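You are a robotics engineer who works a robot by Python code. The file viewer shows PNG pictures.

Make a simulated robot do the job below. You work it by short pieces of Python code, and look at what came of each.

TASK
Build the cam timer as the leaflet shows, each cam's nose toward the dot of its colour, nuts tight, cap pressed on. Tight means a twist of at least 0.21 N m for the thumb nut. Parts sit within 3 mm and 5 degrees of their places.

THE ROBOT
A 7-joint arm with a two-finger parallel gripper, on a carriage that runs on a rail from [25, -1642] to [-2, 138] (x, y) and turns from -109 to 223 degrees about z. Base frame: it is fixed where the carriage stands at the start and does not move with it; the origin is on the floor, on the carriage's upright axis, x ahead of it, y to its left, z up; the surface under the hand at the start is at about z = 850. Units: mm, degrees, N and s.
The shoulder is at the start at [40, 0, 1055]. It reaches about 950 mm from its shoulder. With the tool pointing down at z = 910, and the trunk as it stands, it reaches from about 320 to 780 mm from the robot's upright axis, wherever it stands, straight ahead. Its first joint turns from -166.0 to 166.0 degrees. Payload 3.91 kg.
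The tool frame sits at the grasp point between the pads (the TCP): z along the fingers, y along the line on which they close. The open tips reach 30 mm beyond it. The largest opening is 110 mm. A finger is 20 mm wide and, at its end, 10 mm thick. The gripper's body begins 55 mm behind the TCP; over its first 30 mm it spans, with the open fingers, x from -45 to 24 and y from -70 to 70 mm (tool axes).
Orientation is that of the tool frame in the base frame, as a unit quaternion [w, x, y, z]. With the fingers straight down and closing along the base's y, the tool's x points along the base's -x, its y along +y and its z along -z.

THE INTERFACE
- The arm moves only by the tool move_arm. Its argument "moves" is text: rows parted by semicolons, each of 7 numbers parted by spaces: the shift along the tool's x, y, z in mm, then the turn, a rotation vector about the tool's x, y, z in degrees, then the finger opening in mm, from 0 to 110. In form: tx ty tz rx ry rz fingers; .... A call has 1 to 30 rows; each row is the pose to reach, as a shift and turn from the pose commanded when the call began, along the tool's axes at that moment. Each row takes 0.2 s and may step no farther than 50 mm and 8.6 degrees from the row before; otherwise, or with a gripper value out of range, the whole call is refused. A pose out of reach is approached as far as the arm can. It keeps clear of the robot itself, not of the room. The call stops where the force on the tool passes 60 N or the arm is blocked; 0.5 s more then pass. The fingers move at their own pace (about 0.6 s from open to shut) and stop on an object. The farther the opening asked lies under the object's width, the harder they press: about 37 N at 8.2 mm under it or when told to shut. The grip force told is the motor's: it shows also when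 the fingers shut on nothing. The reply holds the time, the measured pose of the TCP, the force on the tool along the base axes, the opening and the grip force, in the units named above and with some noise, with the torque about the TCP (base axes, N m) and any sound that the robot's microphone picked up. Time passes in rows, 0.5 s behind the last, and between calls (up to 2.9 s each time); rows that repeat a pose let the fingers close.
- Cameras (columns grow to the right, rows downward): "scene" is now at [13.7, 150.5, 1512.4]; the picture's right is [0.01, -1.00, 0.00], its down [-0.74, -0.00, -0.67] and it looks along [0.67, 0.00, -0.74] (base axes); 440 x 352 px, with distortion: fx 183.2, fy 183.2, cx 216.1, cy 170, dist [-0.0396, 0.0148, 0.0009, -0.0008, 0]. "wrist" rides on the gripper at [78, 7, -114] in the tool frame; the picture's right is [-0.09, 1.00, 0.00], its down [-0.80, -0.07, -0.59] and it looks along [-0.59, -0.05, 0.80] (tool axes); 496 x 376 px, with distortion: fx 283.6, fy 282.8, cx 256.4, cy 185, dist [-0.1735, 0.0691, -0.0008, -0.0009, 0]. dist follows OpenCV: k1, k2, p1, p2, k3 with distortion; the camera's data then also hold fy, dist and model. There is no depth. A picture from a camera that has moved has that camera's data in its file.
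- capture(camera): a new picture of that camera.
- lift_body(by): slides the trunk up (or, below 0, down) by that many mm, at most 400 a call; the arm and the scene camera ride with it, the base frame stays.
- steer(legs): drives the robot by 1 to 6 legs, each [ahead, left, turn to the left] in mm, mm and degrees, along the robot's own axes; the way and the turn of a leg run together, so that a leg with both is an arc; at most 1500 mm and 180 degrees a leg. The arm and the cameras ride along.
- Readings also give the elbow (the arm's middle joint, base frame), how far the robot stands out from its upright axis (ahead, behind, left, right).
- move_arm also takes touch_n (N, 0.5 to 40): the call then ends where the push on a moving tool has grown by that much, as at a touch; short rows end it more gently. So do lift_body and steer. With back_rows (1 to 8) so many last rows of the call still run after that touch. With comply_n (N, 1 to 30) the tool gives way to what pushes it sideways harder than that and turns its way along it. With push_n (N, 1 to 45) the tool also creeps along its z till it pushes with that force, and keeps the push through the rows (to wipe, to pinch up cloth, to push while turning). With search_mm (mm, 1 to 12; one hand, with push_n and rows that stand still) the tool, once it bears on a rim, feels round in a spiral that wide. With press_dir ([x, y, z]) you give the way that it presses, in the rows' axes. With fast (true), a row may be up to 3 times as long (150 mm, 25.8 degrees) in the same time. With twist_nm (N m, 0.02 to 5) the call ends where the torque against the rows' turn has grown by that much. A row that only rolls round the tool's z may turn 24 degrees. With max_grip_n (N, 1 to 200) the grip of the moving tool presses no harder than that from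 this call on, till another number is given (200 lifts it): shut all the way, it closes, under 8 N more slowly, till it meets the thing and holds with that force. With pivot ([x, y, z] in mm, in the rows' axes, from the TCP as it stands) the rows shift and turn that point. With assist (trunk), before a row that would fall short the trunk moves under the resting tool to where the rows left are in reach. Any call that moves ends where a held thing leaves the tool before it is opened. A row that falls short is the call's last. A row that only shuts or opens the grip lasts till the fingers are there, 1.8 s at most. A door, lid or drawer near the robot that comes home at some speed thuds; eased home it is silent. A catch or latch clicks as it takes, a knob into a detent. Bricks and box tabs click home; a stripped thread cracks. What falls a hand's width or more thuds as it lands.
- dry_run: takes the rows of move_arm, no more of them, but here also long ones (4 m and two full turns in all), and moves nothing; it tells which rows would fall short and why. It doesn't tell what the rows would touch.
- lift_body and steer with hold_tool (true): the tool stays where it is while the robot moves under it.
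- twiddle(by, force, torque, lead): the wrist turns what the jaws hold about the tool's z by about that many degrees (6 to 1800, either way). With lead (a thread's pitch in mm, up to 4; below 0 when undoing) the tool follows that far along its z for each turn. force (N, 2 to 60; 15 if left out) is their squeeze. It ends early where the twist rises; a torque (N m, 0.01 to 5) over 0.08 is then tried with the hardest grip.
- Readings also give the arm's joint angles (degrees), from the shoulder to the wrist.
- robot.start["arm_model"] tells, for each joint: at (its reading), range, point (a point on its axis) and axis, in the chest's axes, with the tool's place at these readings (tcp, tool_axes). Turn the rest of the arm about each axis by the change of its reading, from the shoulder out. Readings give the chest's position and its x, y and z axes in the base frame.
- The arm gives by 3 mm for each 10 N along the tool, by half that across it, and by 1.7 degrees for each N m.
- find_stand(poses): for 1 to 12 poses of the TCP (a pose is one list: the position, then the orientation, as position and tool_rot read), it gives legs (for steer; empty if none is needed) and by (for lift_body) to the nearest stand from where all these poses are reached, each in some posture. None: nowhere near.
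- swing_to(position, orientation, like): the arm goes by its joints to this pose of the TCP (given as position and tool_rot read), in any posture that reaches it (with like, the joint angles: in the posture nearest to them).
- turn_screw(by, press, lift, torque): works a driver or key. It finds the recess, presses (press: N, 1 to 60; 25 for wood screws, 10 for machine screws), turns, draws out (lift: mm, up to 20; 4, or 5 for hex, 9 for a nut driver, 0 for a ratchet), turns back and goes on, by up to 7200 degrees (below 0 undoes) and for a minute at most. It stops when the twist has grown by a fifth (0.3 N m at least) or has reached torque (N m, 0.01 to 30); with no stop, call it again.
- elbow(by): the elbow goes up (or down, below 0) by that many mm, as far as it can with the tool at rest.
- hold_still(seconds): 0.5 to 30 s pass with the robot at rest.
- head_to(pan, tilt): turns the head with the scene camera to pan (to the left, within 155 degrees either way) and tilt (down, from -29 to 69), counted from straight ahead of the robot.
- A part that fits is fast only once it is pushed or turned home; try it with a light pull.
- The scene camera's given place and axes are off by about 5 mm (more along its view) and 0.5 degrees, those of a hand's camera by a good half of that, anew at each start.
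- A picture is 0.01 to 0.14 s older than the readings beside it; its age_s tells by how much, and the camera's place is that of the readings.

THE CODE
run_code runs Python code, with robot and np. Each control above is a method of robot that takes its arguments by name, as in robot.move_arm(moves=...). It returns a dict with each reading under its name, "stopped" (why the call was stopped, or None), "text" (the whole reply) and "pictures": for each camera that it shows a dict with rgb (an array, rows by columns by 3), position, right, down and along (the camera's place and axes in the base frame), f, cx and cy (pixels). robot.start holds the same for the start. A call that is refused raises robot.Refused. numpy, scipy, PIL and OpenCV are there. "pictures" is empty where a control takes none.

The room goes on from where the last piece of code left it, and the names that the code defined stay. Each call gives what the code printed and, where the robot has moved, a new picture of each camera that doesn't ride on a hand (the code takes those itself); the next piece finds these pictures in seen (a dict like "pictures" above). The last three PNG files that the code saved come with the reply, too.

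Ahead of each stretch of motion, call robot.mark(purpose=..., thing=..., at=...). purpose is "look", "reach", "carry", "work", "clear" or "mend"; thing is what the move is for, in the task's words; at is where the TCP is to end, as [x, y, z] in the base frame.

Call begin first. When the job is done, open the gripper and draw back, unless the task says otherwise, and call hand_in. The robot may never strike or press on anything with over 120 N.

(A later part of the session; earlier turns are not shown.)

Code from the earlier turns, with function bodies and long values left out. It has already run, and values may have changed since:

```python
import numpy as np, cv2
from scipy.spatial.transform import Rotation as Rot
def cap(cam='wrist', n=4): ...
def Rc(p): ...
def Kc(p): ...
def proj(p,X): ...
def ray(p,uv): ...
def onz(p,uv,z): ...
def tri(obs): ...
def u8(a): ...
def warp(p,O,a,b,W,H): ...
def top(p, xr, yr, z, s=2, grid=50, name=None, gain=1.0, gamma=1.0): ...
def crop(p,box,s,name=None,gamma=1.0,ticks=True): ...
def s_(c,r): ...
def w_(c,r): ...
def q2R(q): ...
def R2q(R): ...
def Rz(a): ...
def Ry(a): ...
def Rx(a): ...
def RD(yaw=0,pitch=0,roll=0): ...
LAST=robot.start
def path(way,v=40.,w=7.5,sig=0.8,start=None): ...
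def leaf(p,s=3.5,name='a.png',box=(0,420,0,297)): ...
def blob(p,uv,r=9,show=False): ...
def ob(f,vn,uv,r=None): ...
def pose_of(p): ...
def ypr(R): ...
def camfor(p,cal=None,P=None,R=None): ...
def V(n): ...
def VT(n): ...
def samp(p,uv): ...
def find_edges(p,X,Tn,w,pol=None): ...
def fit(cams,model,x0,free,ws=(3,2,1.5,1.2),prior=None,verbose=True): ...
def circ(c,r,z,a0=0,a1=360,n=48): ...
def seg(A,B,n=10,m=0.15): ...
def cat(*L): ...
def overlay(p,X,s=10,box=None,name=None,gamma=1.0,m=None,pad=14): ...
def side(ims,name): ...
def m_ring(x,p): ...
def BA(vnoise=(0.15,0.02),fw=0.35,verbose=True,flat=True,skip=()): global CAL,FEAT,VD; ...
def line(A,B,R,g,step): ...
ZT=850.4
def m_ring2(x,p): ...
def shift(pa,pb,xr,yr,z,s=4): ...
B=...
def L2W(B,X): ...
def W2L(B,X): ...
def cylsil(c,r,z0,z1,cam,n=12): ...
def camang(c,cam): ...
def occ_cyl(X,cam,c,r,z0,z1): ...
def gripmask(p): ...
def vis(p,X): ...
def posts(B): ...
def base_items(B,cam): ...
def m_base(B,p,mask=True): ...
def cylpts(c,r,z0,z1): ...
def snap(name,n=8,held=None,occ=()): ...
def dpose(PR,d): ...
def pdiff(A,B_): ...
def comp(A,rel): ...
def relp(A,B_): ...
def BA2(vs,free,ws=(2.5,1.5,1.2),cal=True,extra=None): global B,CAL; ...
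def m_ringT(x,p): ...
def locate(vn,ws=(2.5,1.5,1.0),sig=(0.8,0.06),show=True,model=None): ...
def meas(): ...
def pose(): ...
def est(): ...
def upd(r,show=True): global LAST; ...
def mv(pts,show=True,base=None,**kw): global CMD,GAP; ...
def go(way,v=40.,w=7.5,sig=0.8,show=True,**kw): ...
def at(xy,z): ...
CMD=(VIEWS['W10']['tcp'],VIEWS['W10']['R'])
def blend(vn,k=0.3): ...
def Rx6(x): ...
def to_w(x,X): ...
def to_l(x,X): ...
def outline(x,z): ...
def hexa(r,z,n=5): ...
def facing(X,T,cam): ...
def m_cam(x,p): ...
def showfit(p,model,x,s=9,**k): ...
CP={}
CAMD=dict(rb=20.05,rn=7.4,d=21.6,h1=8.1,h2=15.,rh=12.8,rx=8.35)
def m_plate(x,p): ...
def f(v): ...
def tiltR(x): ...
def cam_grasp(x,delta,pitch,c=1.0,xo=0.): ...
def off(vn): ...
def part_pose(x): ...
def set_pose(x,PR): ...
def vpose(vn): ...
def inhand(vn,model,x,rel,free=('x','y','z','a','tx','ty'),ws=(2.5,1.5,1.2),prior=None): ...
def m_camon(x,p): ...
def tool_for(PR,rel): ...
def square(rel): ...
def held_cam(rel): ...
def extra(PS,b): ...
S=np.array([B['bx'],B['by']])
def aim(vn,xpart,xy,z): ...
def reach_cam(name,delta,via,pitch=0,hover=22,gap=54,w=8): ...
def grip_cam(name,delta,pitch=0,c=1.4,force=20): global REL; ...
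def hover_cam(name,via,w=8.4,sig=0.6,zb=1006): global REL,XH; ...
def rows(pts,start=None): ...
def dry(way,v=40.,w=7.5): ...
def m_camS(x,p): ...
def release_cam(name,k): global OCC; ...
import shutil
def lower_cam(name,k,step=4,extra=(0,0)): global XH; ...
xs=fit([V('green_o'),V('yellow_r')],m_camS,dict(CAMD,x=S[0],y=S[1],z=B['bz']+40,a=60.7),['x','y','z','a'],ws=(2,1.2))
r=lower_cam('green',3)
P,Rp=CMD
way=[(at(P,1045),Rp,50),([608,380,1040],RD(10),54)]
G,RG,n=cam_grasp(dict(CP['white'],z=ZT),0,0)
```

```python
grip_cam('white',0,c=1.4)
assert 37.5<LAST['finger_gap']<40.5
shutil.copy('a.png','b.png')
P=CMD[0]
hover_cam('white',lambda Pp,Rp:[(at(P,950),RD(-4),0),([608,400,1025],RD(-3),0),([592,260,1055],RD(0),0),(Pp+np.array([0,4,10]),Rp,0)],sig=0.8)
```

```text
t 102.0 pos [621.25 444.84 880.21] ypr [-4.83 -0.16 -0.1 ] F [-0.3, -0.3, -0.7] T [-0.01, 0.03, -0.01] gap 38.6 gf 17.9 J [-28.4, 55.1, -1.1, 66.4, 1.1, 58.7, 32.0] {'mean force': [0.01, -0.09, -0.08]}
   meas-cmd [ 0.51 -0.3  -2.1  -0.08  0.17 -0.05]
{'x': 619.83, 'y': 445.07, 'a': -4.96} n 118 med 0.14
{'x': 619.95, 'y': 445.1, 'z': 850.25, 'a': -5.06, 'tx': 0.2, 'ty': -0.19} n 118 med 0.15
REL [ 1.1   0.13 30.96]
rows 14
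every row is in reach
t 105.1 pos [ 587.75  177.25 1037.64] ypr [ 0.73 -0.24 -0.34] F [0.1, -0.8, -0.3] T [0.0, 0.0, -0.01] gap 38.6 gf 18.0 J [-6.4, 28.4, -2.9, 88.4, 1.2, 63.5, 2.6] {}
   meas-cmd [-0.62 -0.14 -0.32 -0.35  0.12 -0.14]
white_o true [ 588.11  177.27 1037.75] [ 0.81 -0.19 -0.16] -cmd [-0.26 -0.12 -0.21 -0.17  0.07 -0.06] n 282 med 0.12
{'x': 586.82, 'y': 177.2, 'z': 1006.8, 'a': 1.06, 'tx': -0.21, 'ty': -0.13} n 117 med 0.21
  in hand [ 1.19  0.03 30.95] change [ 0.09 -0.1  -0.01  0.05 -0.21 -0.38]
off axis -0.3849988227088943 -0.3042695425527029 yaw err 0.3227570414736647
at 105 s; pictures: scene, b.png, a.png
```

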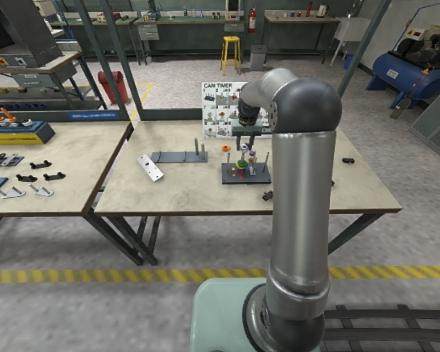

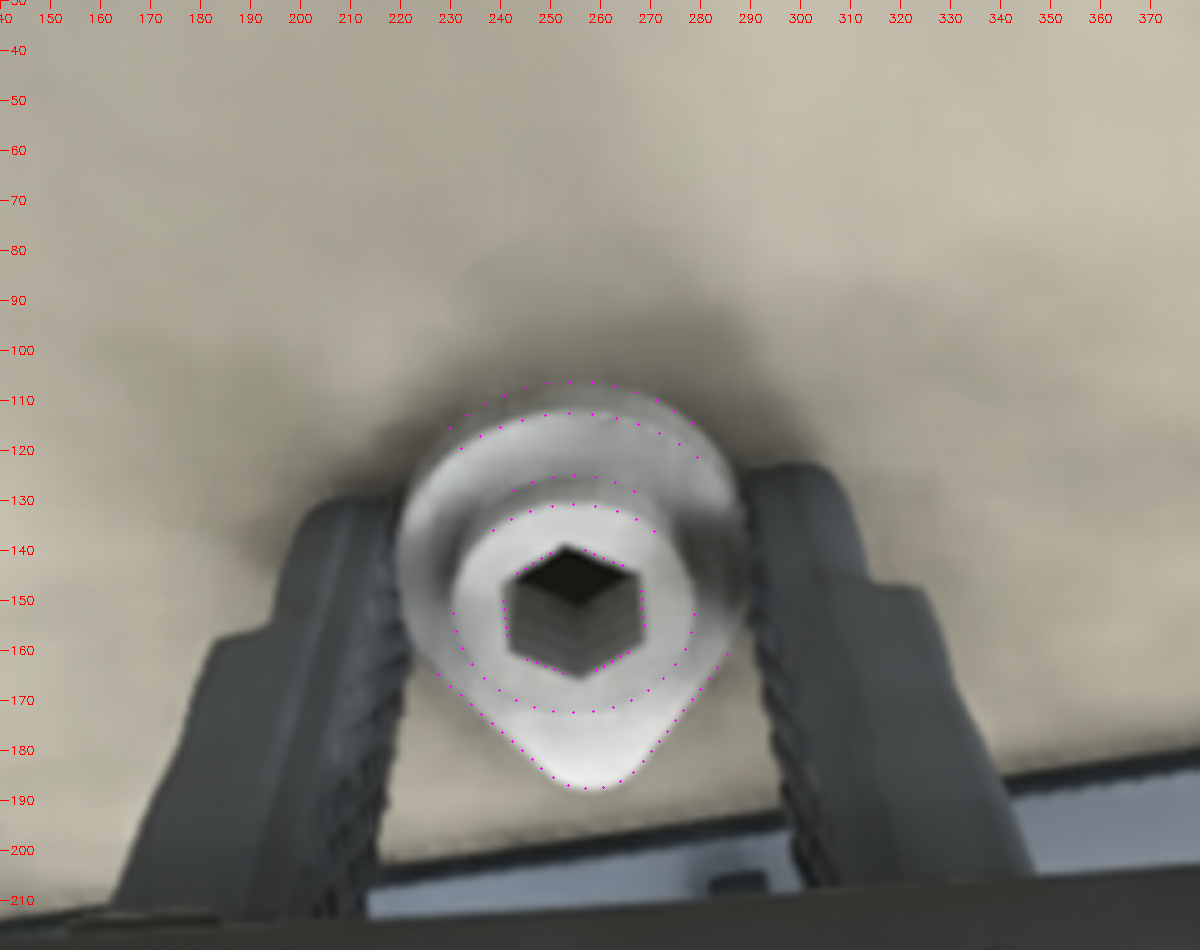

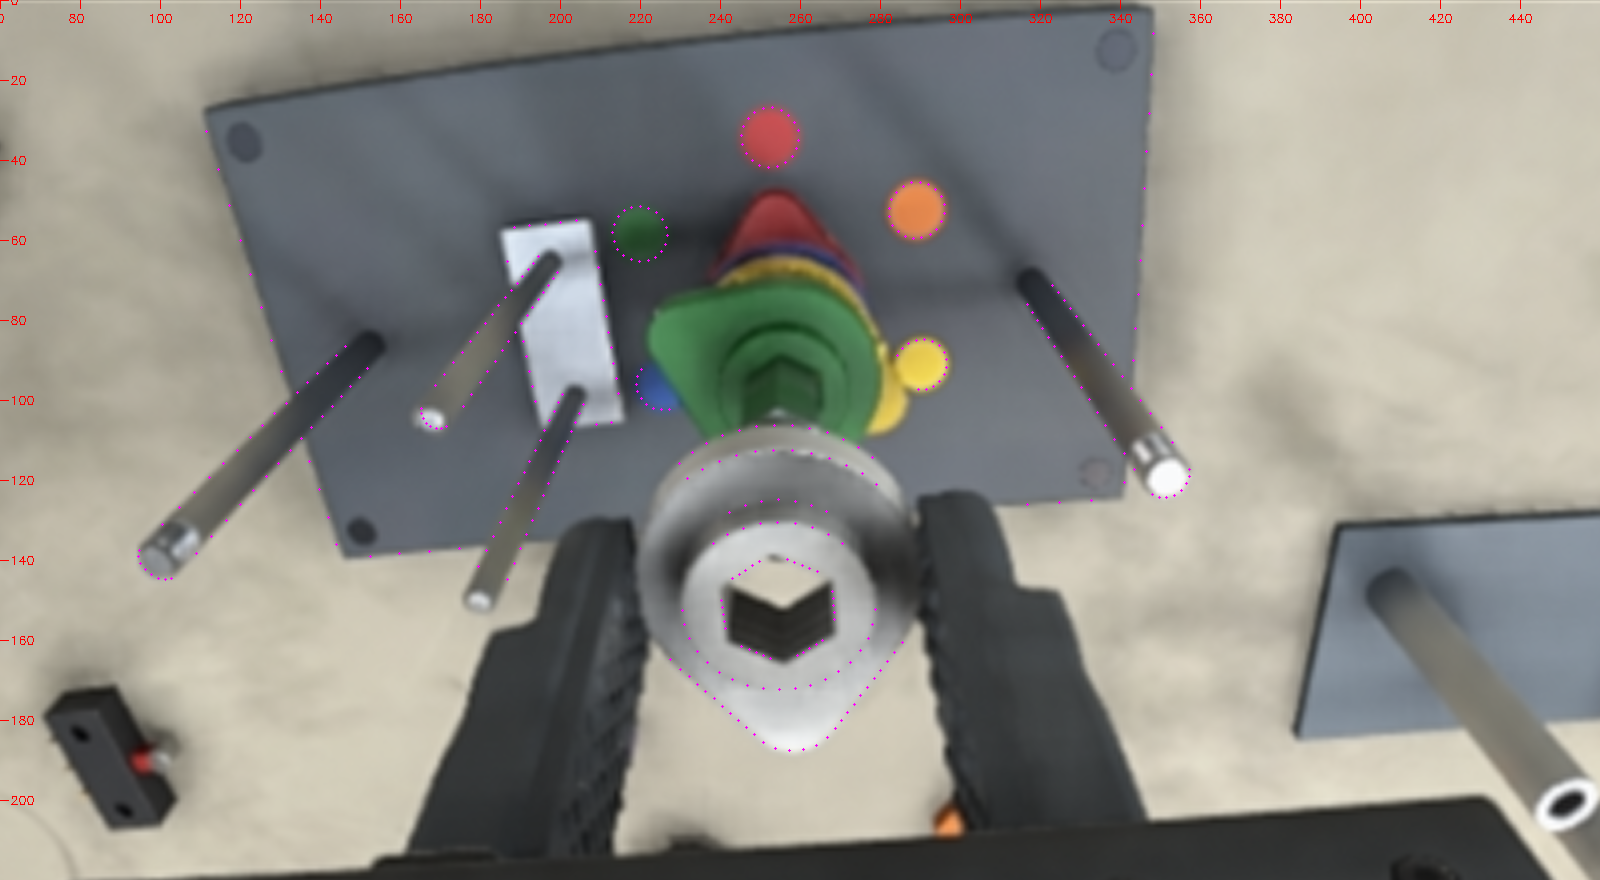

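```python
xs=fit([V('white_o'),V('green_r')],m_camS,dict(CAMD,x=S[0],y=S[1],z=B['bz']+56,a=-119.3),['x','y','z','a'],ws=(2,1.2)); print('green seat',xs['z']-B['bz'])
E0=np.array([0.1,-0.1,0])
r=lower_cam('white',4)
if not r['stopped']: release_cam('white',4)
CP['orange']=fit([V('W3'),V('blue_o')],m_cam,dict(CP['orange'],**CAMD),['x','y','a'],ws=(3,2,1.2))
```

```text
{'x': 586.88, 'y': 177.37, 'z': 922.47, 'a': -119.62} n 99 med 0.15
green seat 56.629677369990304
t 109.1 pos [588.33 178.09 970.61] ypr [ 0.71 -0.33 -0.4 ] F [0.2, 0.9, 0.4] T [-0.01, 0.02, 0.03] gap 38.6 gf 18.3 J [-7.5, 32.9, -4.4, 92.7, 2.5, 54.8, 1.6] {}
   meas-cmd [-0.24  0.41  0.11 -0.41  0.21  0.09]
white_d true [588.56 177.79 970.28] [ 0.71 -0.21 -0.22] -cmd [-0.02  0.1  -0.21 -0.22  0.09  0.1 ] n 244 med 0.13
{'x': 587.0, 'y': 177.71, 'z': 940.08, 'a': -1.0, 'tx': -0.39, 'ty': -0.45} n 84 med 0.12
  in hand [ 1.45  0.06 30.21] change [ 0.35 -0.07 -0.76  0.16 -0.54  1.57]
off axis -0.20617902947981293 0.2117282328486283 above seat 2.2428459532358147
t 109.6 pos [588.24 178.1  970.61] ypr [ 0.71 -0.27 -0.29] F [-0.7, 0.0, 0.3] T [0.0, 0.01, 0.02] gap 46.5 gf 0.0 J [-7.5, 32.9, -4.4, 92.7, 2.5, 54.8, 1.6] {'mean force': [0.09, -0.37, 0.19]}
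   meas-cmd [-0.33  0.42  0.11 -0.29  0.15  0.1 ]
white_r true [588.5  177.81 970.32] [ 0.72 -0.2  -0.2 ] -cmd [-0.07  0.13 -0.18 -0.2   0.08  0.1 ] n 240 med 0.13
{'x': 586.71, 'y': 177.74, 'a': 1.1} n 74 med 0.21
off -0.49346918314961385 0.24056717195995247 yaw 0.36598389476137294
{'x': 768.49, 'y': 244.3, 'a': -72.25} n 286 med 0.16
at 110 s; pictures: scene, a.png, b.png
```

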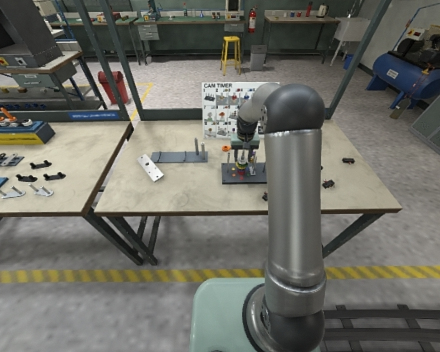

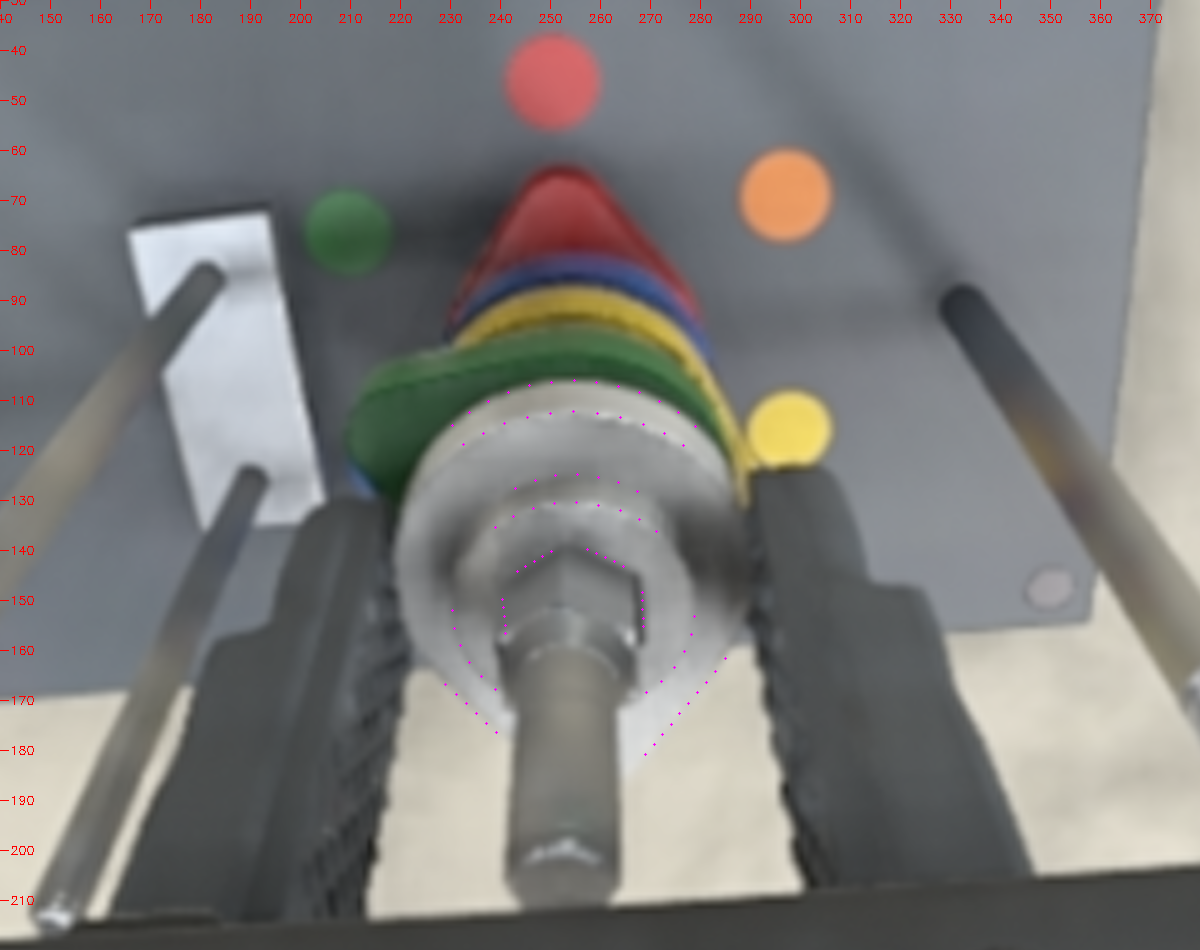

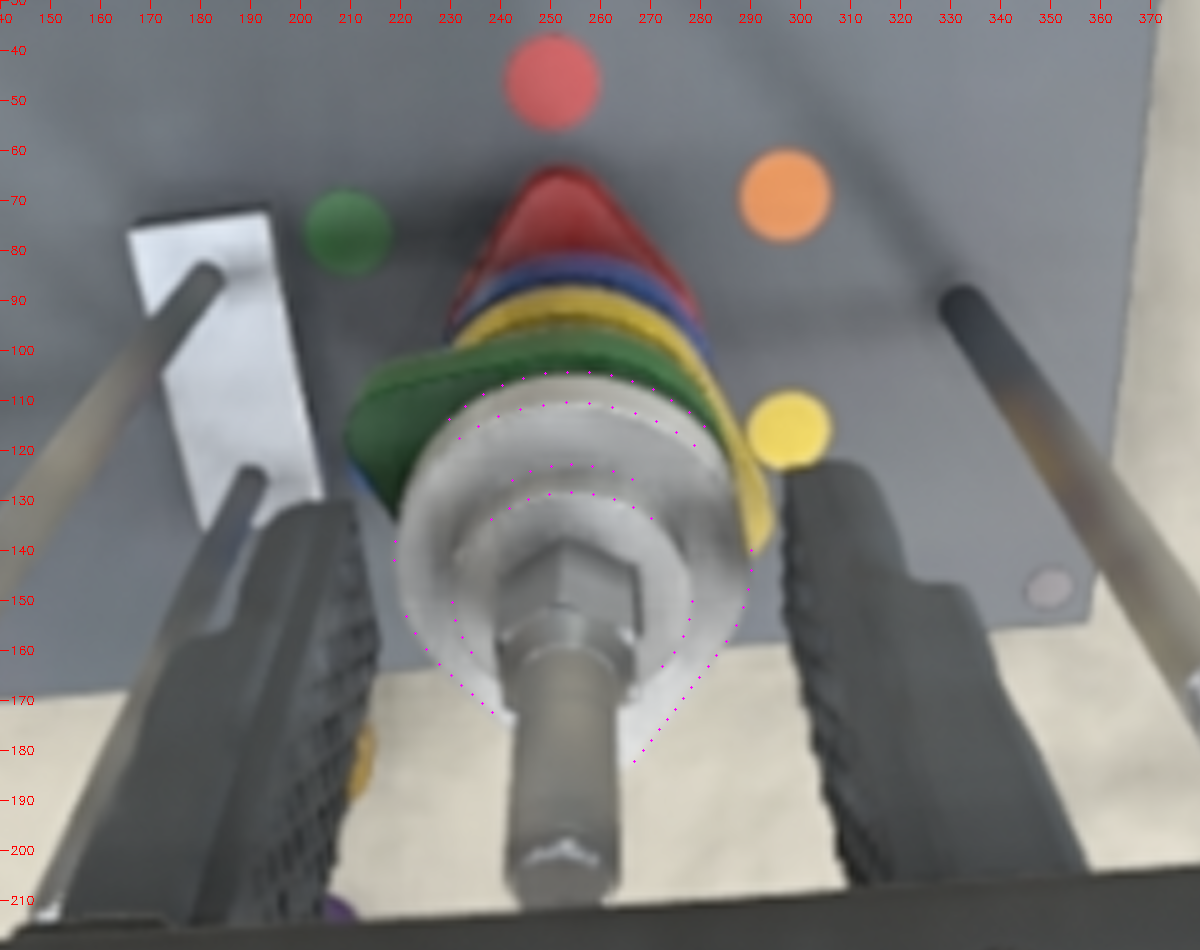

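```python
AM=robot.start['arm_model']
def fk(J):
    P=np.array(AM['tcp']); R=np.array(AM['tool_axes']).T; pts=[np.array(p,float) for p in AM['point']]
    for i in range(6,-1,-1):
        Q=Rot.from_rotvec(np.radians(J[i]-AM['at'][i])*np.array(AM['axis'][i])/np.linalg.norm(AM['axis'][i])).as_matrix(); P=Q@(P-pts[i])+pts[i]; R=Q@R
        for j in range(i+1,7): pts[j]=Q@(pts[j]-pts[i])+pts[i]
    return P,R,pts
for j4 in (2,10,15,20,25,30,40): print(j4,np.linalg.norm(fk([0,50,0,j4,0,60,0])[2][5]-np.array([40,0,0])))
P,Rp=CMD
for dl,pt in ((160,0),(152,0),(152,8)):
    G,RG,n=cam_grasp(dict(CP['orange'],z=ZT),dl,pt); print(G,ypr(RG))
    dry([(at(P,1045),Rp,50),([700,225,1010],RD(65),54),(G+67*n,RG,54),(G,RG,54)])
```

```text
2 741.1424007330334
10 743.7182004479587
15 743.4894852041442
20 741.8465076591468
25 738.7924020627603
30 734.3329947838771
40 721.2349713724703
[768.49 244.3  881.4 ] [87.75 -0.    0.  ]
every row is in reach
[768.49 244.3  881.4 ] [79.75 -0.    0.  ]
every row is in reach
[767.74 240.19 882.5 ] [79.75  8.    0.  ]
every row is in reach
at 110 s; pictures: scene
```

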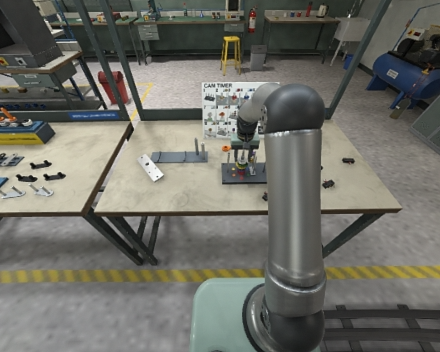

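```python
def reach_cam(name,delta,via,pitch=0,hover=22,gap=54,w=8,back=(0,0,0)):
    x=CP[name]=dict(CP[name],**CAMD); x['z']=ZT
    G,RG,n=cam_grasp(x,delta,pitch,1.2,4 if pitch else 0)
    robot.mark(purpose='reach',thing=name+' cam',at=G.tolist())
    way=via+[(G+(hover+45)*n+np.array(back),RG,gap),(G+hover*n,RG,gap,20)]
    assert dry(way)
    go(way,w=w); vn=name+'_h'; snap(vn); blend(vn,0.2)
    x=fit([V(vn)],m_cam,x,['x','y','a'],ws=(5,3,2,1.2)); CP[name]=x
    xf=fit([V(vn)],m_cam,x,['x','y','z','a'],ws=(1.5,1.2))
    showfit(V(vn),m_cam,x,s=5,box=(140,30,380,220),name='a.png')
reach_cam('orange',160,[(at(P,1045),Rp,50),([690,220,1025],RD(60),54)],back=(-14,-2,0))
```

```text
every row is in reach
t 113.6 pos [768.09 243.74 902.49] ypr [87.44 -0.27  0.03] F [0.5, -0.1, -0.6] T [0.03, 0.01, 0.04] gap 52.9 gf 0.1 J [-6.0, 74.6, 12.1, 23.7, -12.0, 82.2, -76.7] {}
   meas-cmd [-0.39 -0.56 -1.11 -0.27  0.05 -0.31]
{'x': 768.62, 'y': 243.35, 'a': -72.09} n 131 med 0.09
{'x': 768.64, 'y': 243.45, 'z': 850.18, 'a': -72.09} n 131 med 0.09
at 114 s; pictures: scene, a.png
```

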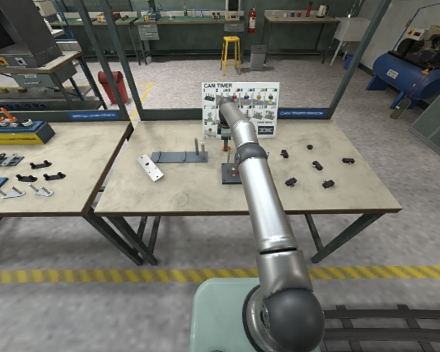

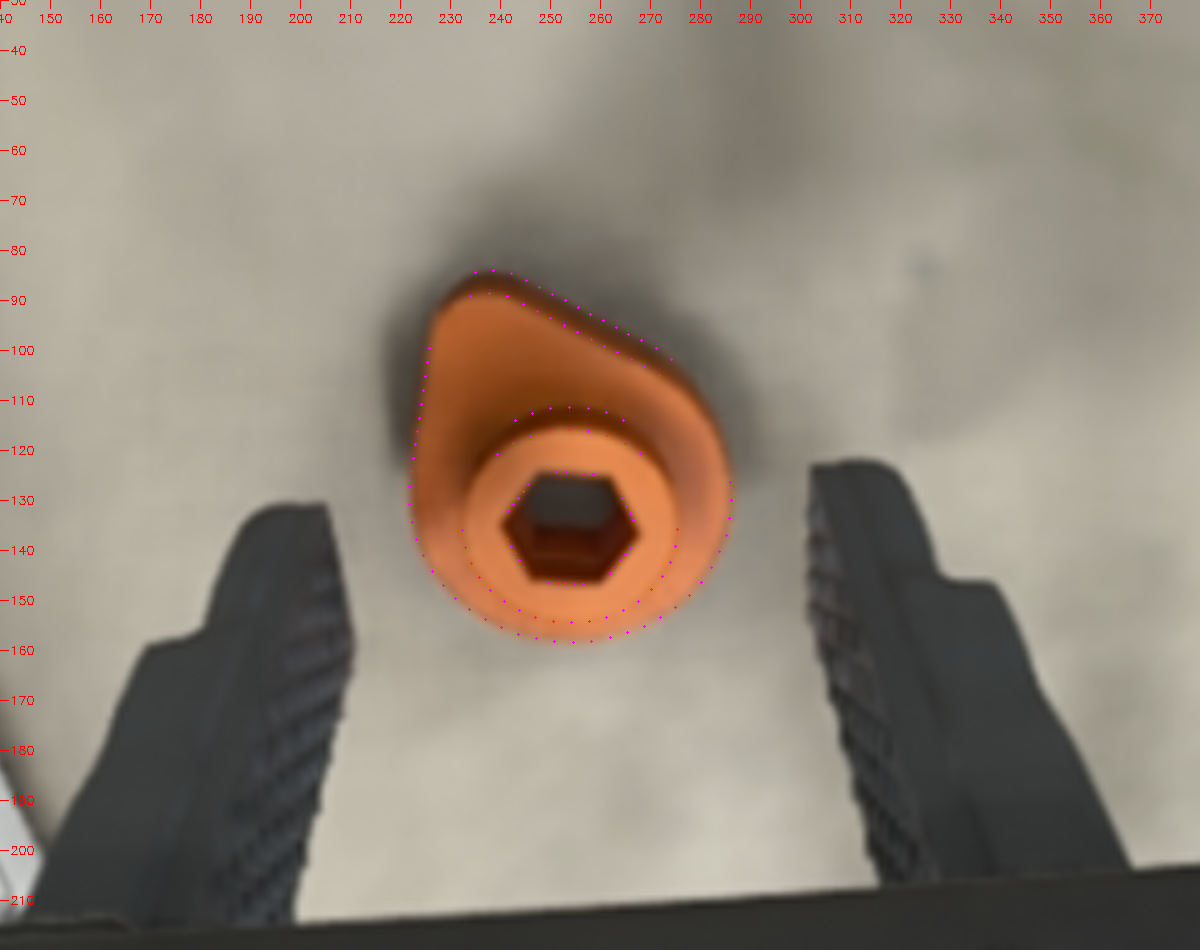

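```python
grip_cam('orange',160,c=1.5)
assert 37.5<LAST['finger_gap']<40.5
shutil.copy('a.png','b.png')
P=CMD[0]
hover_cam('orange',lambda Pp,Rp:[(P+np.array([-8,-1,45]),RD(84),0),([710,228,1015],RD(35),0),([630,195,1055],RD(-35),0),(Pp+np.array([4,2,10]),RD(-76),0)],sig=0.8)
```

```text
t 116.0 pos [768.98 243.63 881.57] ypr [87.92 -0.13  0.01] F [0.1, 0.1, -0.2] T [-0.01, 0.0, -0.01] gap 38.8 gf 17.1 J [-5.9, 76.0, 12.0, 24.2, -12.1, 80.4, -77.0] {'mean force': [0.11, -0.05, 0.15]}
   meas-cmd [ 0.05 -0.17 -1.22 -0.13  0.02  0.01]
{'x': 768.77, 'y': 243.37, 'a': -72.02} n 117 med 0.10
{'x': 768.78, 'y': 243.62, 'z': 850.09, 'a': -71.97, 'tx': 0.46, 'ty': 0.03} n 117 med 0.08
REL [ 0.05  0.01 31.61]
rows 24
every row is in reach
t 121.1 pos [ 587.    176.92 1038.28] ypr [-79.41  -0.06  -0.03] F [-0.4, 0.7, -0.2] T [0.0, 0.0, -0.01] gap 38.8 gf 18.0 J [-18.0, 29.1, -19.4, 89.0, 10.4, 63.6, 75.7] {}
   meas-cmd [-0.21 -0.48 -0.33 -0.03  0.02 -0.09]
orange_o true [ 586.93  177.1  1037.62] [-79.37  -0.08  -0.03] -cmd [-0.27 -0.31 -0.99 -0.01  0.02 -0.05] n 164 med 0.20
{'x': 587.05, 'y': 177.22, 'z': 1005.72, 'a': 121.25, 'tx': -0.01, 'ty': -0.25} n 120 med 0.18
  in hand [ 0.06  0.16 31.89] change [ 0.01  0.15  0.28 -0.26 -0.05 -0.57]
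off axis -0.14679353629537673 -0.2774960693646733 yaw err 0.5197099879202369
at 121 s; pictures: scene, b.png, a.png
```

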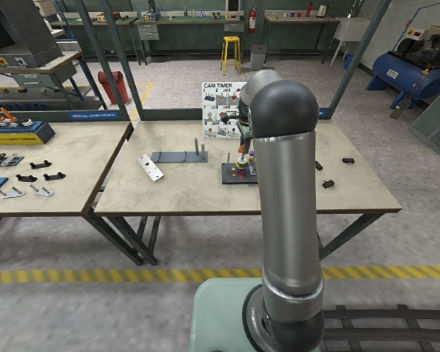

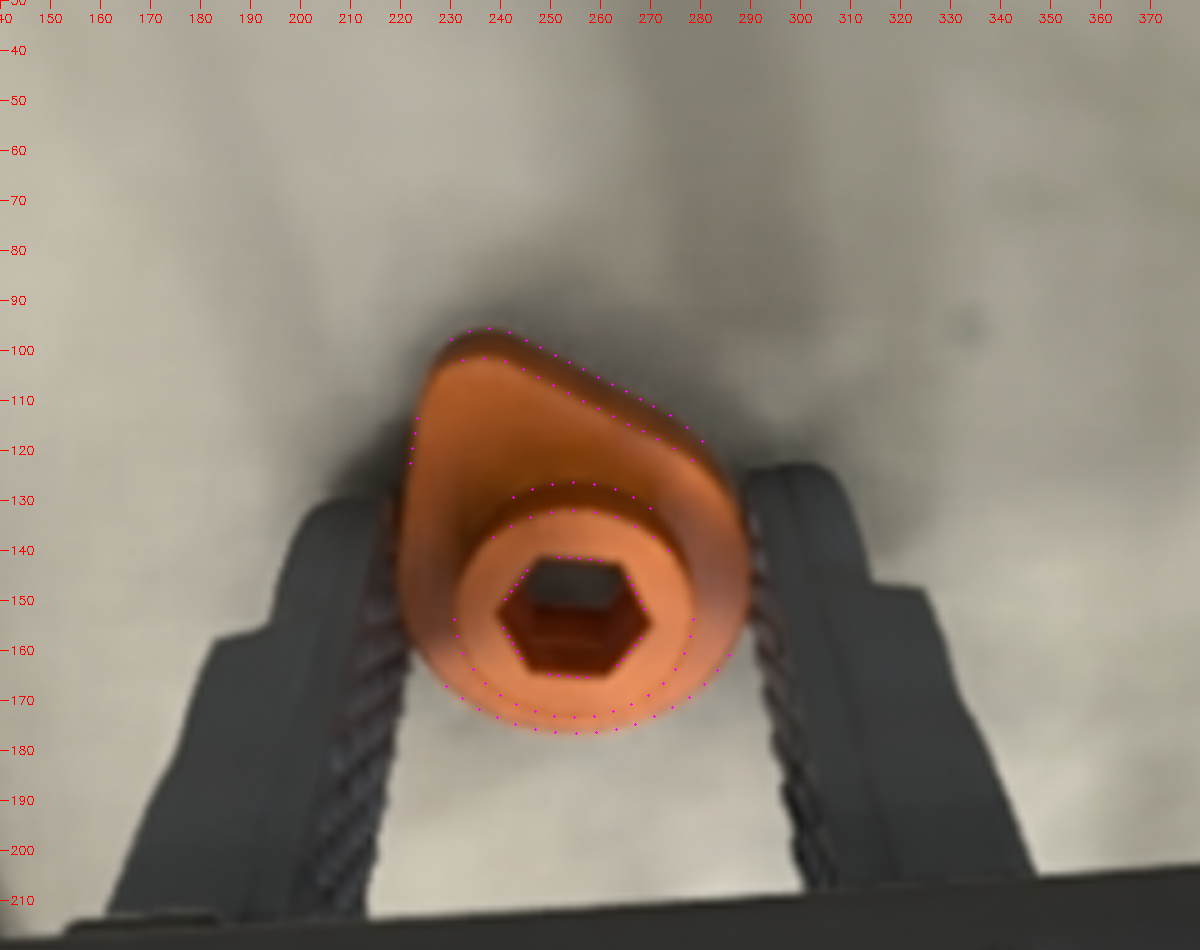

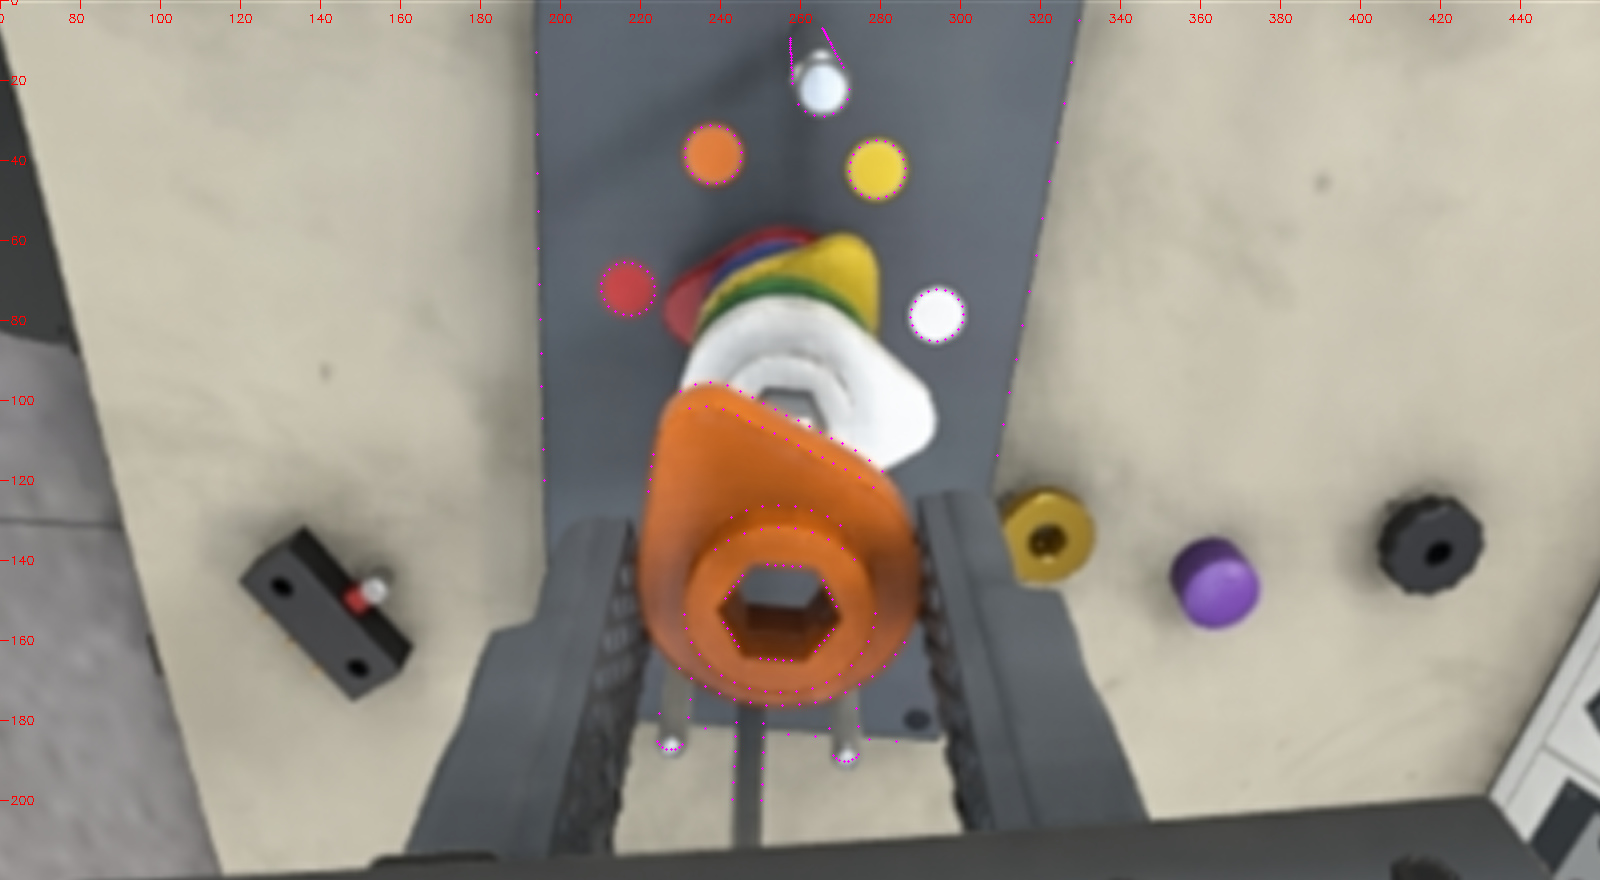

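```python
xs=fit([V('orange_o'),V('white_r')],m_camS,dict(CAMD,x=S[0],y=S[1],z=B['bz']+72,a=0.7),['x','y','z','a'],ws=(2,1.2)); print('white seat',xs['z']-B['bz'])
r=lower_cam('orange',5)
if not r['stopped']: release_cam('orange',5)
```

```text
{'x': 587.44, 'y': 177.7, 'z': 936.62, 'a': 0.61} n 103 med 0.15
white seat 70.78147379997995
t 124.4 pos [587.08 176.93 987.13] ypr [-79.75  -0.05   0.04] F [0.7, 0.4, -0.1] T [-0.05, 0.01, 0.01] gap 38.8 gf 16.9 J [-17.5, 32.5, -18.6, 92.2, 11.8, 57.2, 75.0] {}
   meas-cmd [-0.08 -0.64 -1.09 -0.03 -0.05 -0.02]
orange_d true [587.7  177.29 986.82] [-79.78  -0.11   0.02] -cmd [ 0.53 -0.29 -1.4   0.03 -0.01 -0.04] n 159 med 0.23
{'x': 587.71, 'y': 177.31, 'z': 955.08, 'a': 120.4, 'tx': -0.5, 'ty': 0.06} n 92 med 0.15
  in hand [-0.05  0.01 31.74] change [-0.1  -0.    0.13  0.16 -0.51 -0.13]
off axis 0.5128855748445176 -0.19364729771075417 above seat 1.2411049824818292
t 124.9 pos [587.13 176.99 987.03] ypr [-79.75  -0.05   0.04] F [-0.5, -0.6, 0.1] T [-0.01, 0.04, 0.0] gap 46.7 gf 0.0 J [-17.5, 32.5, -18.6, 92.2, 11.8, 57.2, 75.0] {'mean force': [-0.22, -0.31, -0.07]}
   meas-cmd [-0.04 -0.59 -1.2  -0.03 -0.04 -0.01]
orange_r true [587.65 177.31 986.54] [-79.77  -0.12   0.04] -cmd [ 0.48 -0.27 -1.69  0.04 -0.03 -0.04] n 169 med 0.26
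{'x': 587.39, 'y': 177.97, 'a': 120.82} n 109 med 0.21
off 0.19030871144093453 0.47312495729724446 yaw 0.0869302229636133
at 125 s; pictures: scene, a.png, b.png
```

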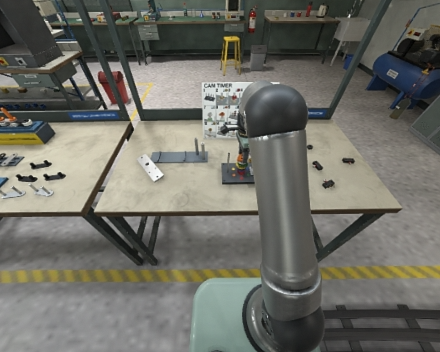

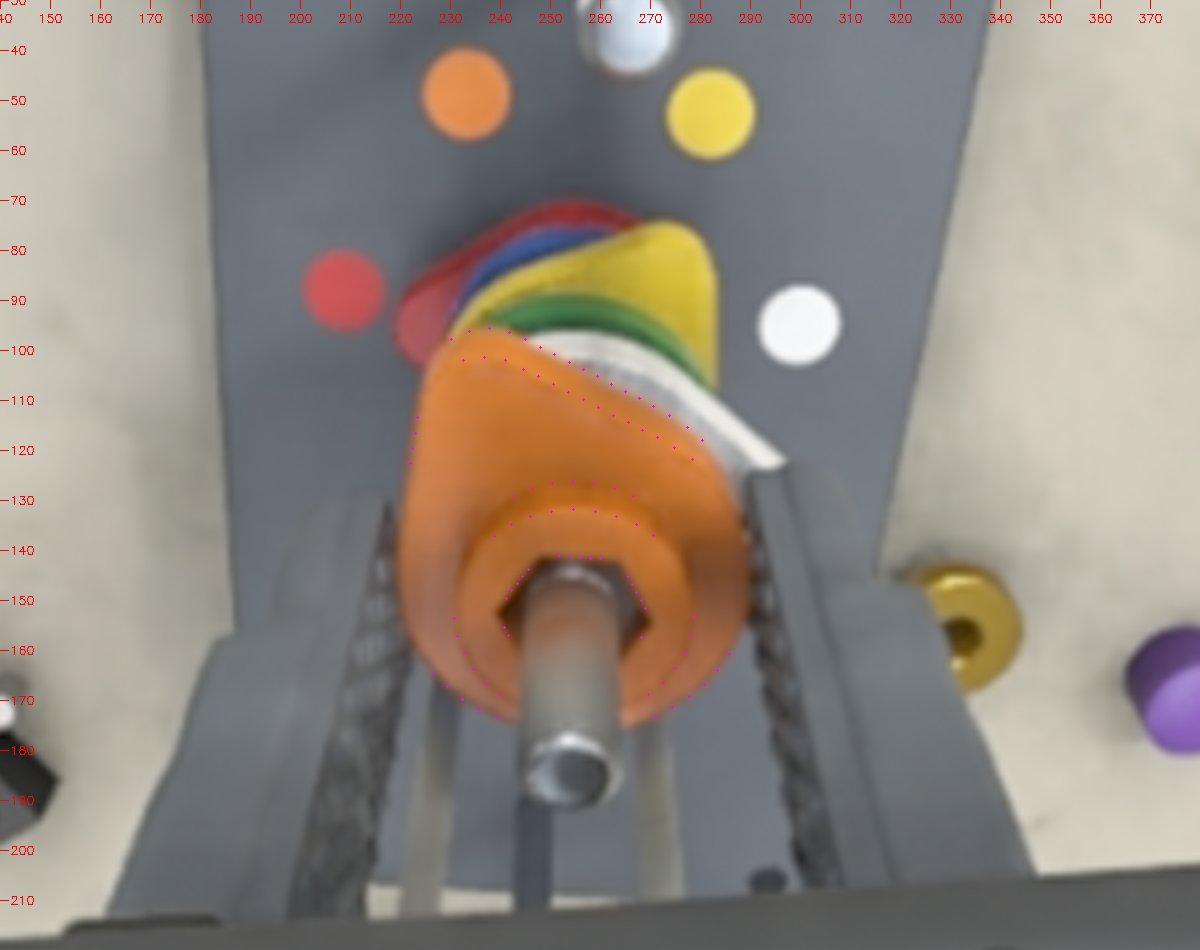

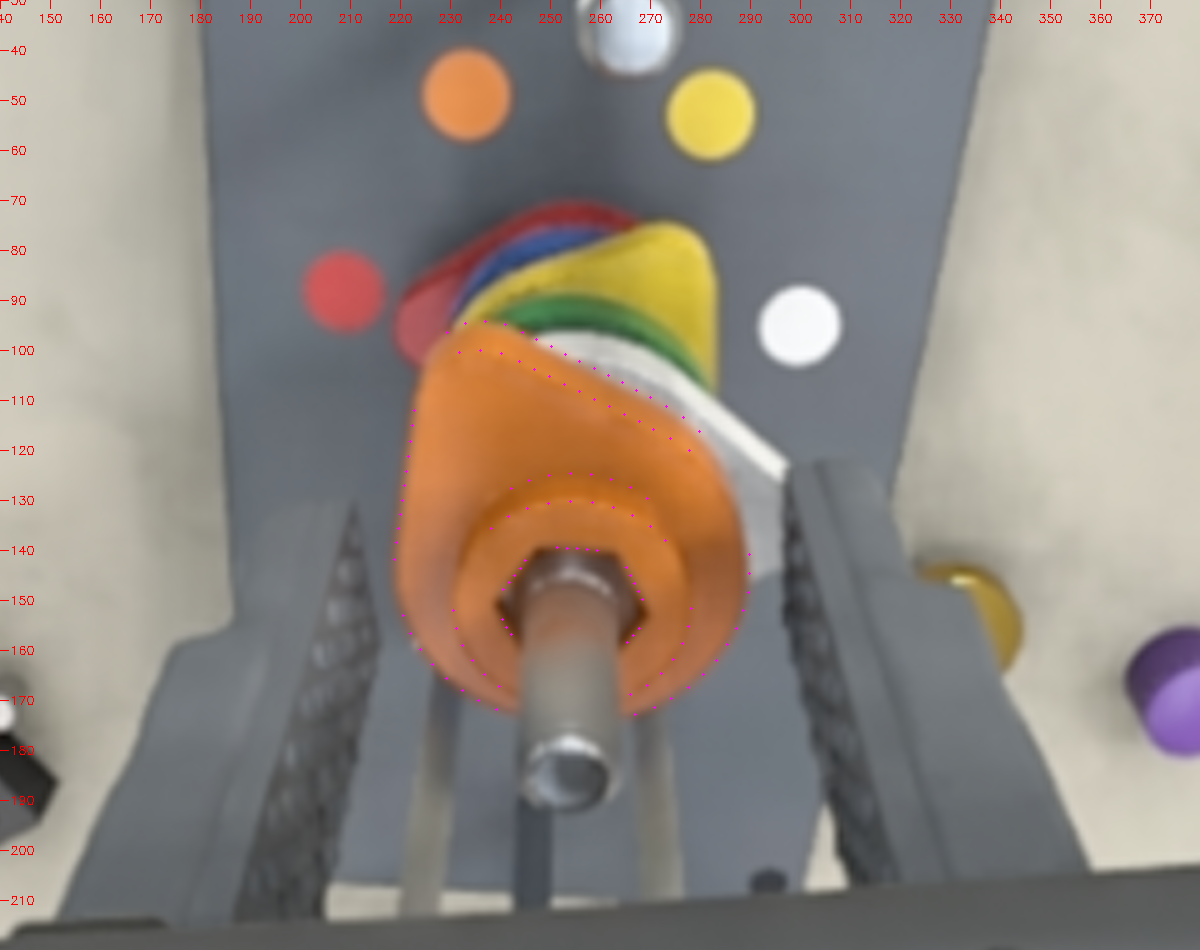

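```python
SWD=dict(L=26.,W=10.5,H=16.,hx=0.,hy=17.,rh=3.5)
def m_sw(x,p):
    cam=to_l(x,p['position']); L=[]
    for s in (1,-1): X,T=circ((x['hx'],s*x['hy']),x['rh'],x['H'],n=16); L.append((X,T,np.ones(16)*1.3))
    C=[(x['W'],-x['L']),(x['W'],x['L']),(-x['W'],x['L']),(-x['W'],-x['L'])]
    fs=[]
    for i in range(4):
        a,b=C[i],C[(i+1)%4]; X,T=seg([*a,x['H']],[*b,x['H']],24 if i%2==0 else 8,0.08); f=facing(X,T,cam); fs.append(f.mean())
        keep=np.ones(len(X)) if i%2 else (np.abs(X[:,1])>(7 if i==0 else 15))*1.0
        L.append((X,T,keep*((f<-0.02)*1.0+0.5*(f>0.15))))
        X,T=seg([*a,0],[*b,0],24 if i%2==0 else 8,0.08); L.append((X,T,keep*0.5*(facing(X,T,cam)>0.15)))
    for i in range(4):
        X,T=seg([*C[i],0],[*C[i],x['H']],4,0.25); L.append((X,T,np.ones(4)*0.7*(fs[i]*fs[i-1]<0)*(max(fs[i],fs[i-1])>0.15)))
    X,T,m=cat(*L); Xw=to_w(x,X); T=T@Rx6(x).T
    m=m*vis(dict(p,held=None,cache=p['cache'].setdefault('nh',{})),Xw)
    if 'pins' in x:
        for s in (1,-1): m=m*~occ_cyl(X,cam,(0,s*17),4.5,x['H']+0.5,x['H']+x['pins'])
    return Xw,T,m
SW={}; ims=[]
for n,vs,x0 in [(1,['blue_o','orange_o','W1'],(455,70,35)),(2,['W3','W1','W0'],(531,-50,-153)),(3,['W0','W1'],(520,-219,25)),(4,['W0'],(637,-212,105)),(5,['W0','W1'],(722,-68,92))]:
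    x=dict(SWD,x=x0[0],y=x0[1],a=x0[2],z=ZT)
    if n==1: hs=[onz(V('blue_o'),uv,866.4) for uv in ((102.7,104),(116,131.2))]
    if n==2: hs=[onz(V('W1'),uv,866.4) for uv in ((192.7,97.5),(209.5,85))]
    if n==3: hs=[onz(V('W0'),uv,866.4) for uv in ((169.5,90),(187,79))]
    if n==4: hs=[onz(V('W0'),uv,866.4) for uv in ((192.7,142.3),(201.3,158))]
    if n==5: hs=[onz(V('W0'),uv,866.4) for uv in ((281.7,176.3),(283,190.7))]
    c=(hs[0]+hs[1])/2; d=hs[1]-hs[0]; a=np.degrees(np.arctan2(d[1],d[0]))+90; a=x0[2]+(a-x0[2]+90)%180-90
    x.update(x=c[0],y=c[1],a=a); x=fit([V(v) for v in vs],m_sw,x,['x','y','a'],ws=(2,1.5),verbose=False)
    if n<3: x=fit([V(v) for v in vs],m_sw,x,['x','y','a','L','W','H','hx','hy','rh'],ws=(1.5,1.2)); SWD.update({k:float(x[k]) for k in ('L','W')})
    else: x=fit([V(v) for v in vs],m_sw,x,['x','y','a'],ws=(1.5,1.2))
    SW[n]=x; ims.append(showfit(V(vs[0]),m_sw,x,s=6,pad=9,gamma=0.7))
hs=[onz(V('W1'),uv,866.4) for uv in ((48,180.3),(60.3,180))]; print(hs); c=(hs[0]+hs[1])/2
SW[6]=fit([V('W1')],m_sw,dict(SWD,x=c[0],y=c[1],a=180,z=ZT),['x','y','a'],ws=(2.5,1.5,1.2)); ims.append(showfit(V('W1'),m_sw,SW[6],s=6,pad=9,gamma=0.7))
side(ims[:3],'a.png'); side(ims[3:],'b.png'); crop(V('W6'),(60,70,190,190),9,'c.png',gamma=0.7)
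```

```text
{'x': 456.69, 'y': 68.28, 'a': 36.44, 'L': 25.77, 'W': 10.81, 'H': 14.84, 'hx': -0.15, 'hy': 16.98, 'rh': 3.13} n 251 med 0.12
{'x': 533.14, 'y': -50.67, 'a': -150.71, 'L': 25.72, 'W': 10.83, 'H': 15.36, 'hx': -0.11, 'hy': 16.94, 'rh': 2.94} n 243 med 0.10
{'x': 519.98, 'y': -219.79, 'a': 23.87} n 151 med 0.24
{'x': 637.06, 'y': -213.65, 'a': 105.98} n 100 med 0.23
{'x': 722.22, 'y': -69.37, 'a': 92.64} n 168 med 0.23
[array([ 672.07, -397.27,  866.4 ]), array([ 673.81, -369.23,  866.4 ])]
{'x': 672.58, 'y': -387.34, 'a': 175.52} n 97 med 0.20
at 125 s; pictures: a.png, b.png, c.png
```

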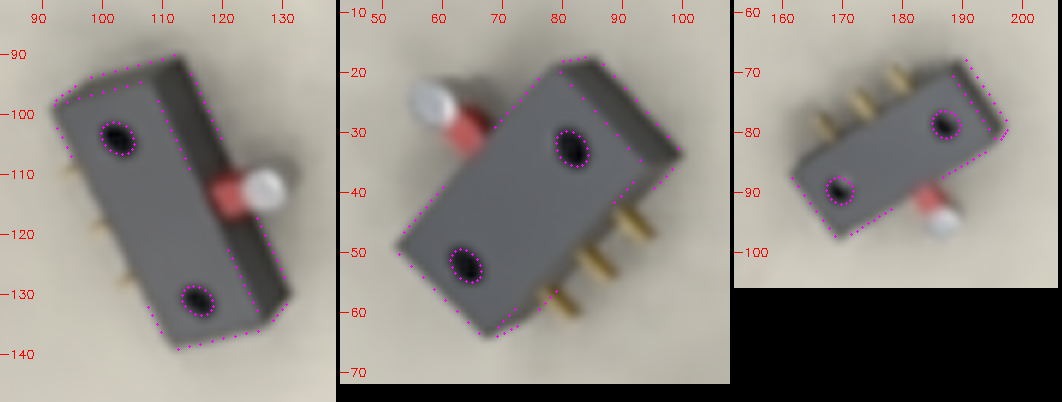

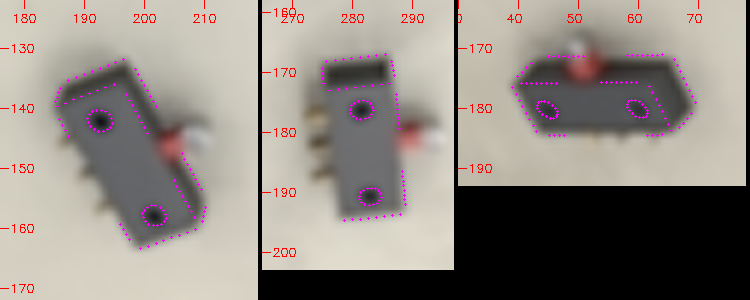

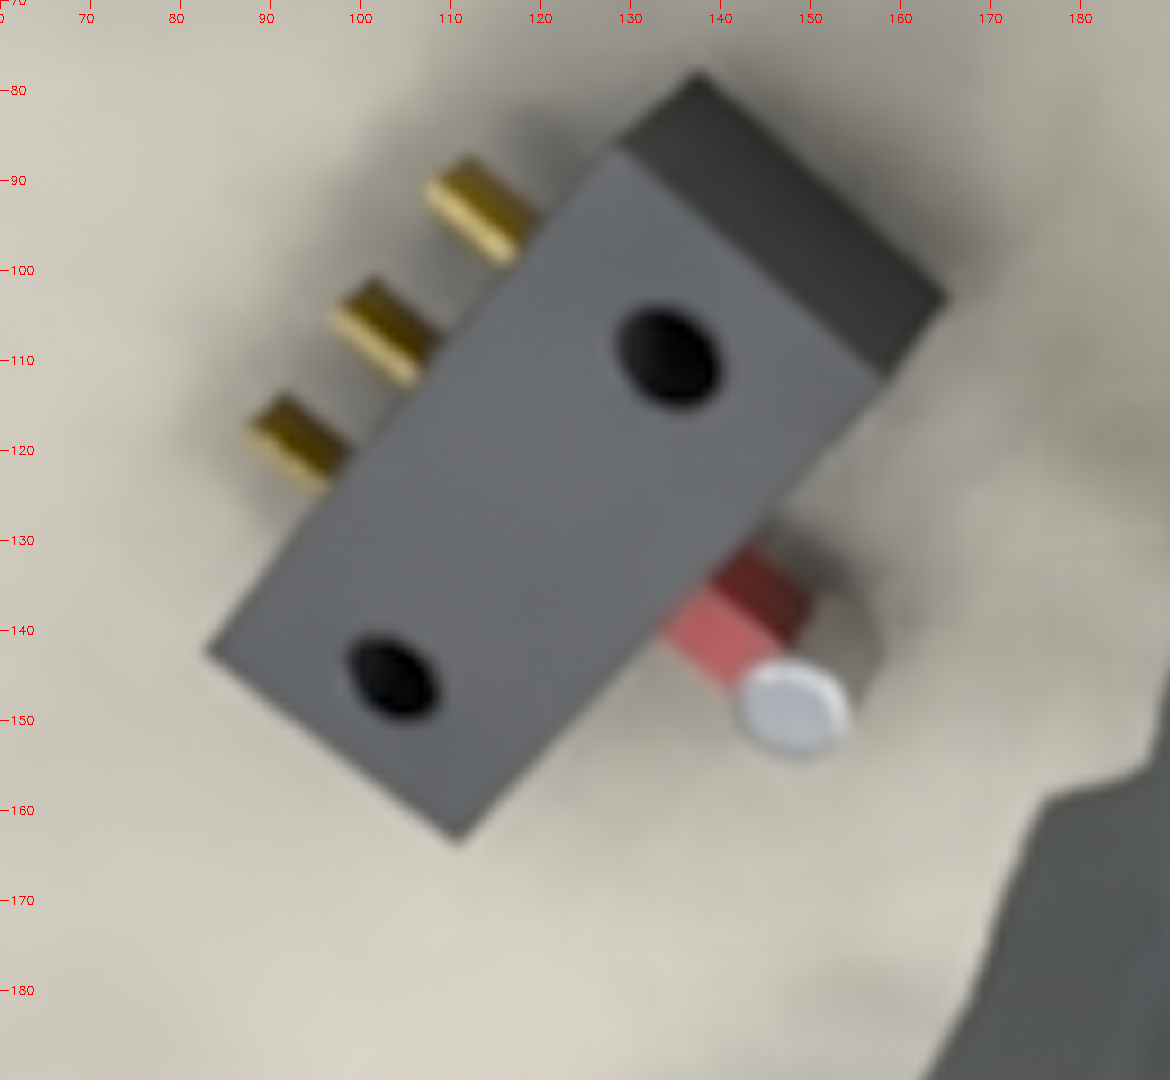

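```python
SWD.update(L=25.85,W=10.85,H=15.8,hx=0.,hy=17.,rh=3.2)
PINS=L2W(B,[0,-55.05,0])[:2]; print(PINS)
def sw_grasp(x,flip,c=3.0): return np.array([x['x'],x['y'],ZT+30+c]),RD(x['a']+(180 if flip else 0))
def reach_sw(k,flip,via,hover=24,gap=68,w=8.3,back=(0,0,0)):
    x=SW[k]=dict(SW[k],**SWD); G,RG=sw_grasp(x,flip); n=np.array([0,0,1.])
    robot.mark(purpose='reach',thing='switch',at=G.tolist())
    way=via+[(G+(hover+45)*n+np.array(back),RG,gap),(G+hover*n,RG,gap,20)]
    assert dry(way)
    go(way,w=w); vn='sw%d_h'%k; snap(vn); blend(vn,0.2)
    x=fit([V(vn)],m_sw,x,['x','y','a'],ws=(6,4,2,1.2)); SW[k]=x
    xf=fit([V(vn)],m_sw,x,['x','y','z','a','L','W','H','rh'],ws=(1.5,1.2))
    showfit(V(vn),m_sw,x,s=5,box=(140,30,380,220),name='a.png',gamma=0.8)
P,Rp=CMD
reach_sw(5,True,[(at(P,1045),Rp,52),([670,10,1030],RD(-85),68)],back=(-5,5,0))
```

```text
[587.91 122.45]
every row is in reach
t 128.2 pos [721.27 -71.24 907.97] ypr [-87.56   0.05  -0.1 ] F [0.5, -0.2, -0.5] T [0.0, -0.02, 0.0] gap 68.1 gf 0.1 J [10.4, 65.8, -18.7, 42.1, 17.6, 74.1, 64.2] {}
   meas-cmd [-0.95 -1.87  0.57 -0.06  0.09 -0.2 ]
{'x': 722.62, 'y': -69.23, 'a': 92.46} n 96 med 0.23
{'x': 722.63, 'y': -69.34, 'z': 851.16, 'a': 92.5, 'L': 25.76, 'W': 10.93, 'H': 14.75, 'rh': 3.4} n 96 med 0.10
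at 128 s; pictures: scene, a.png
```

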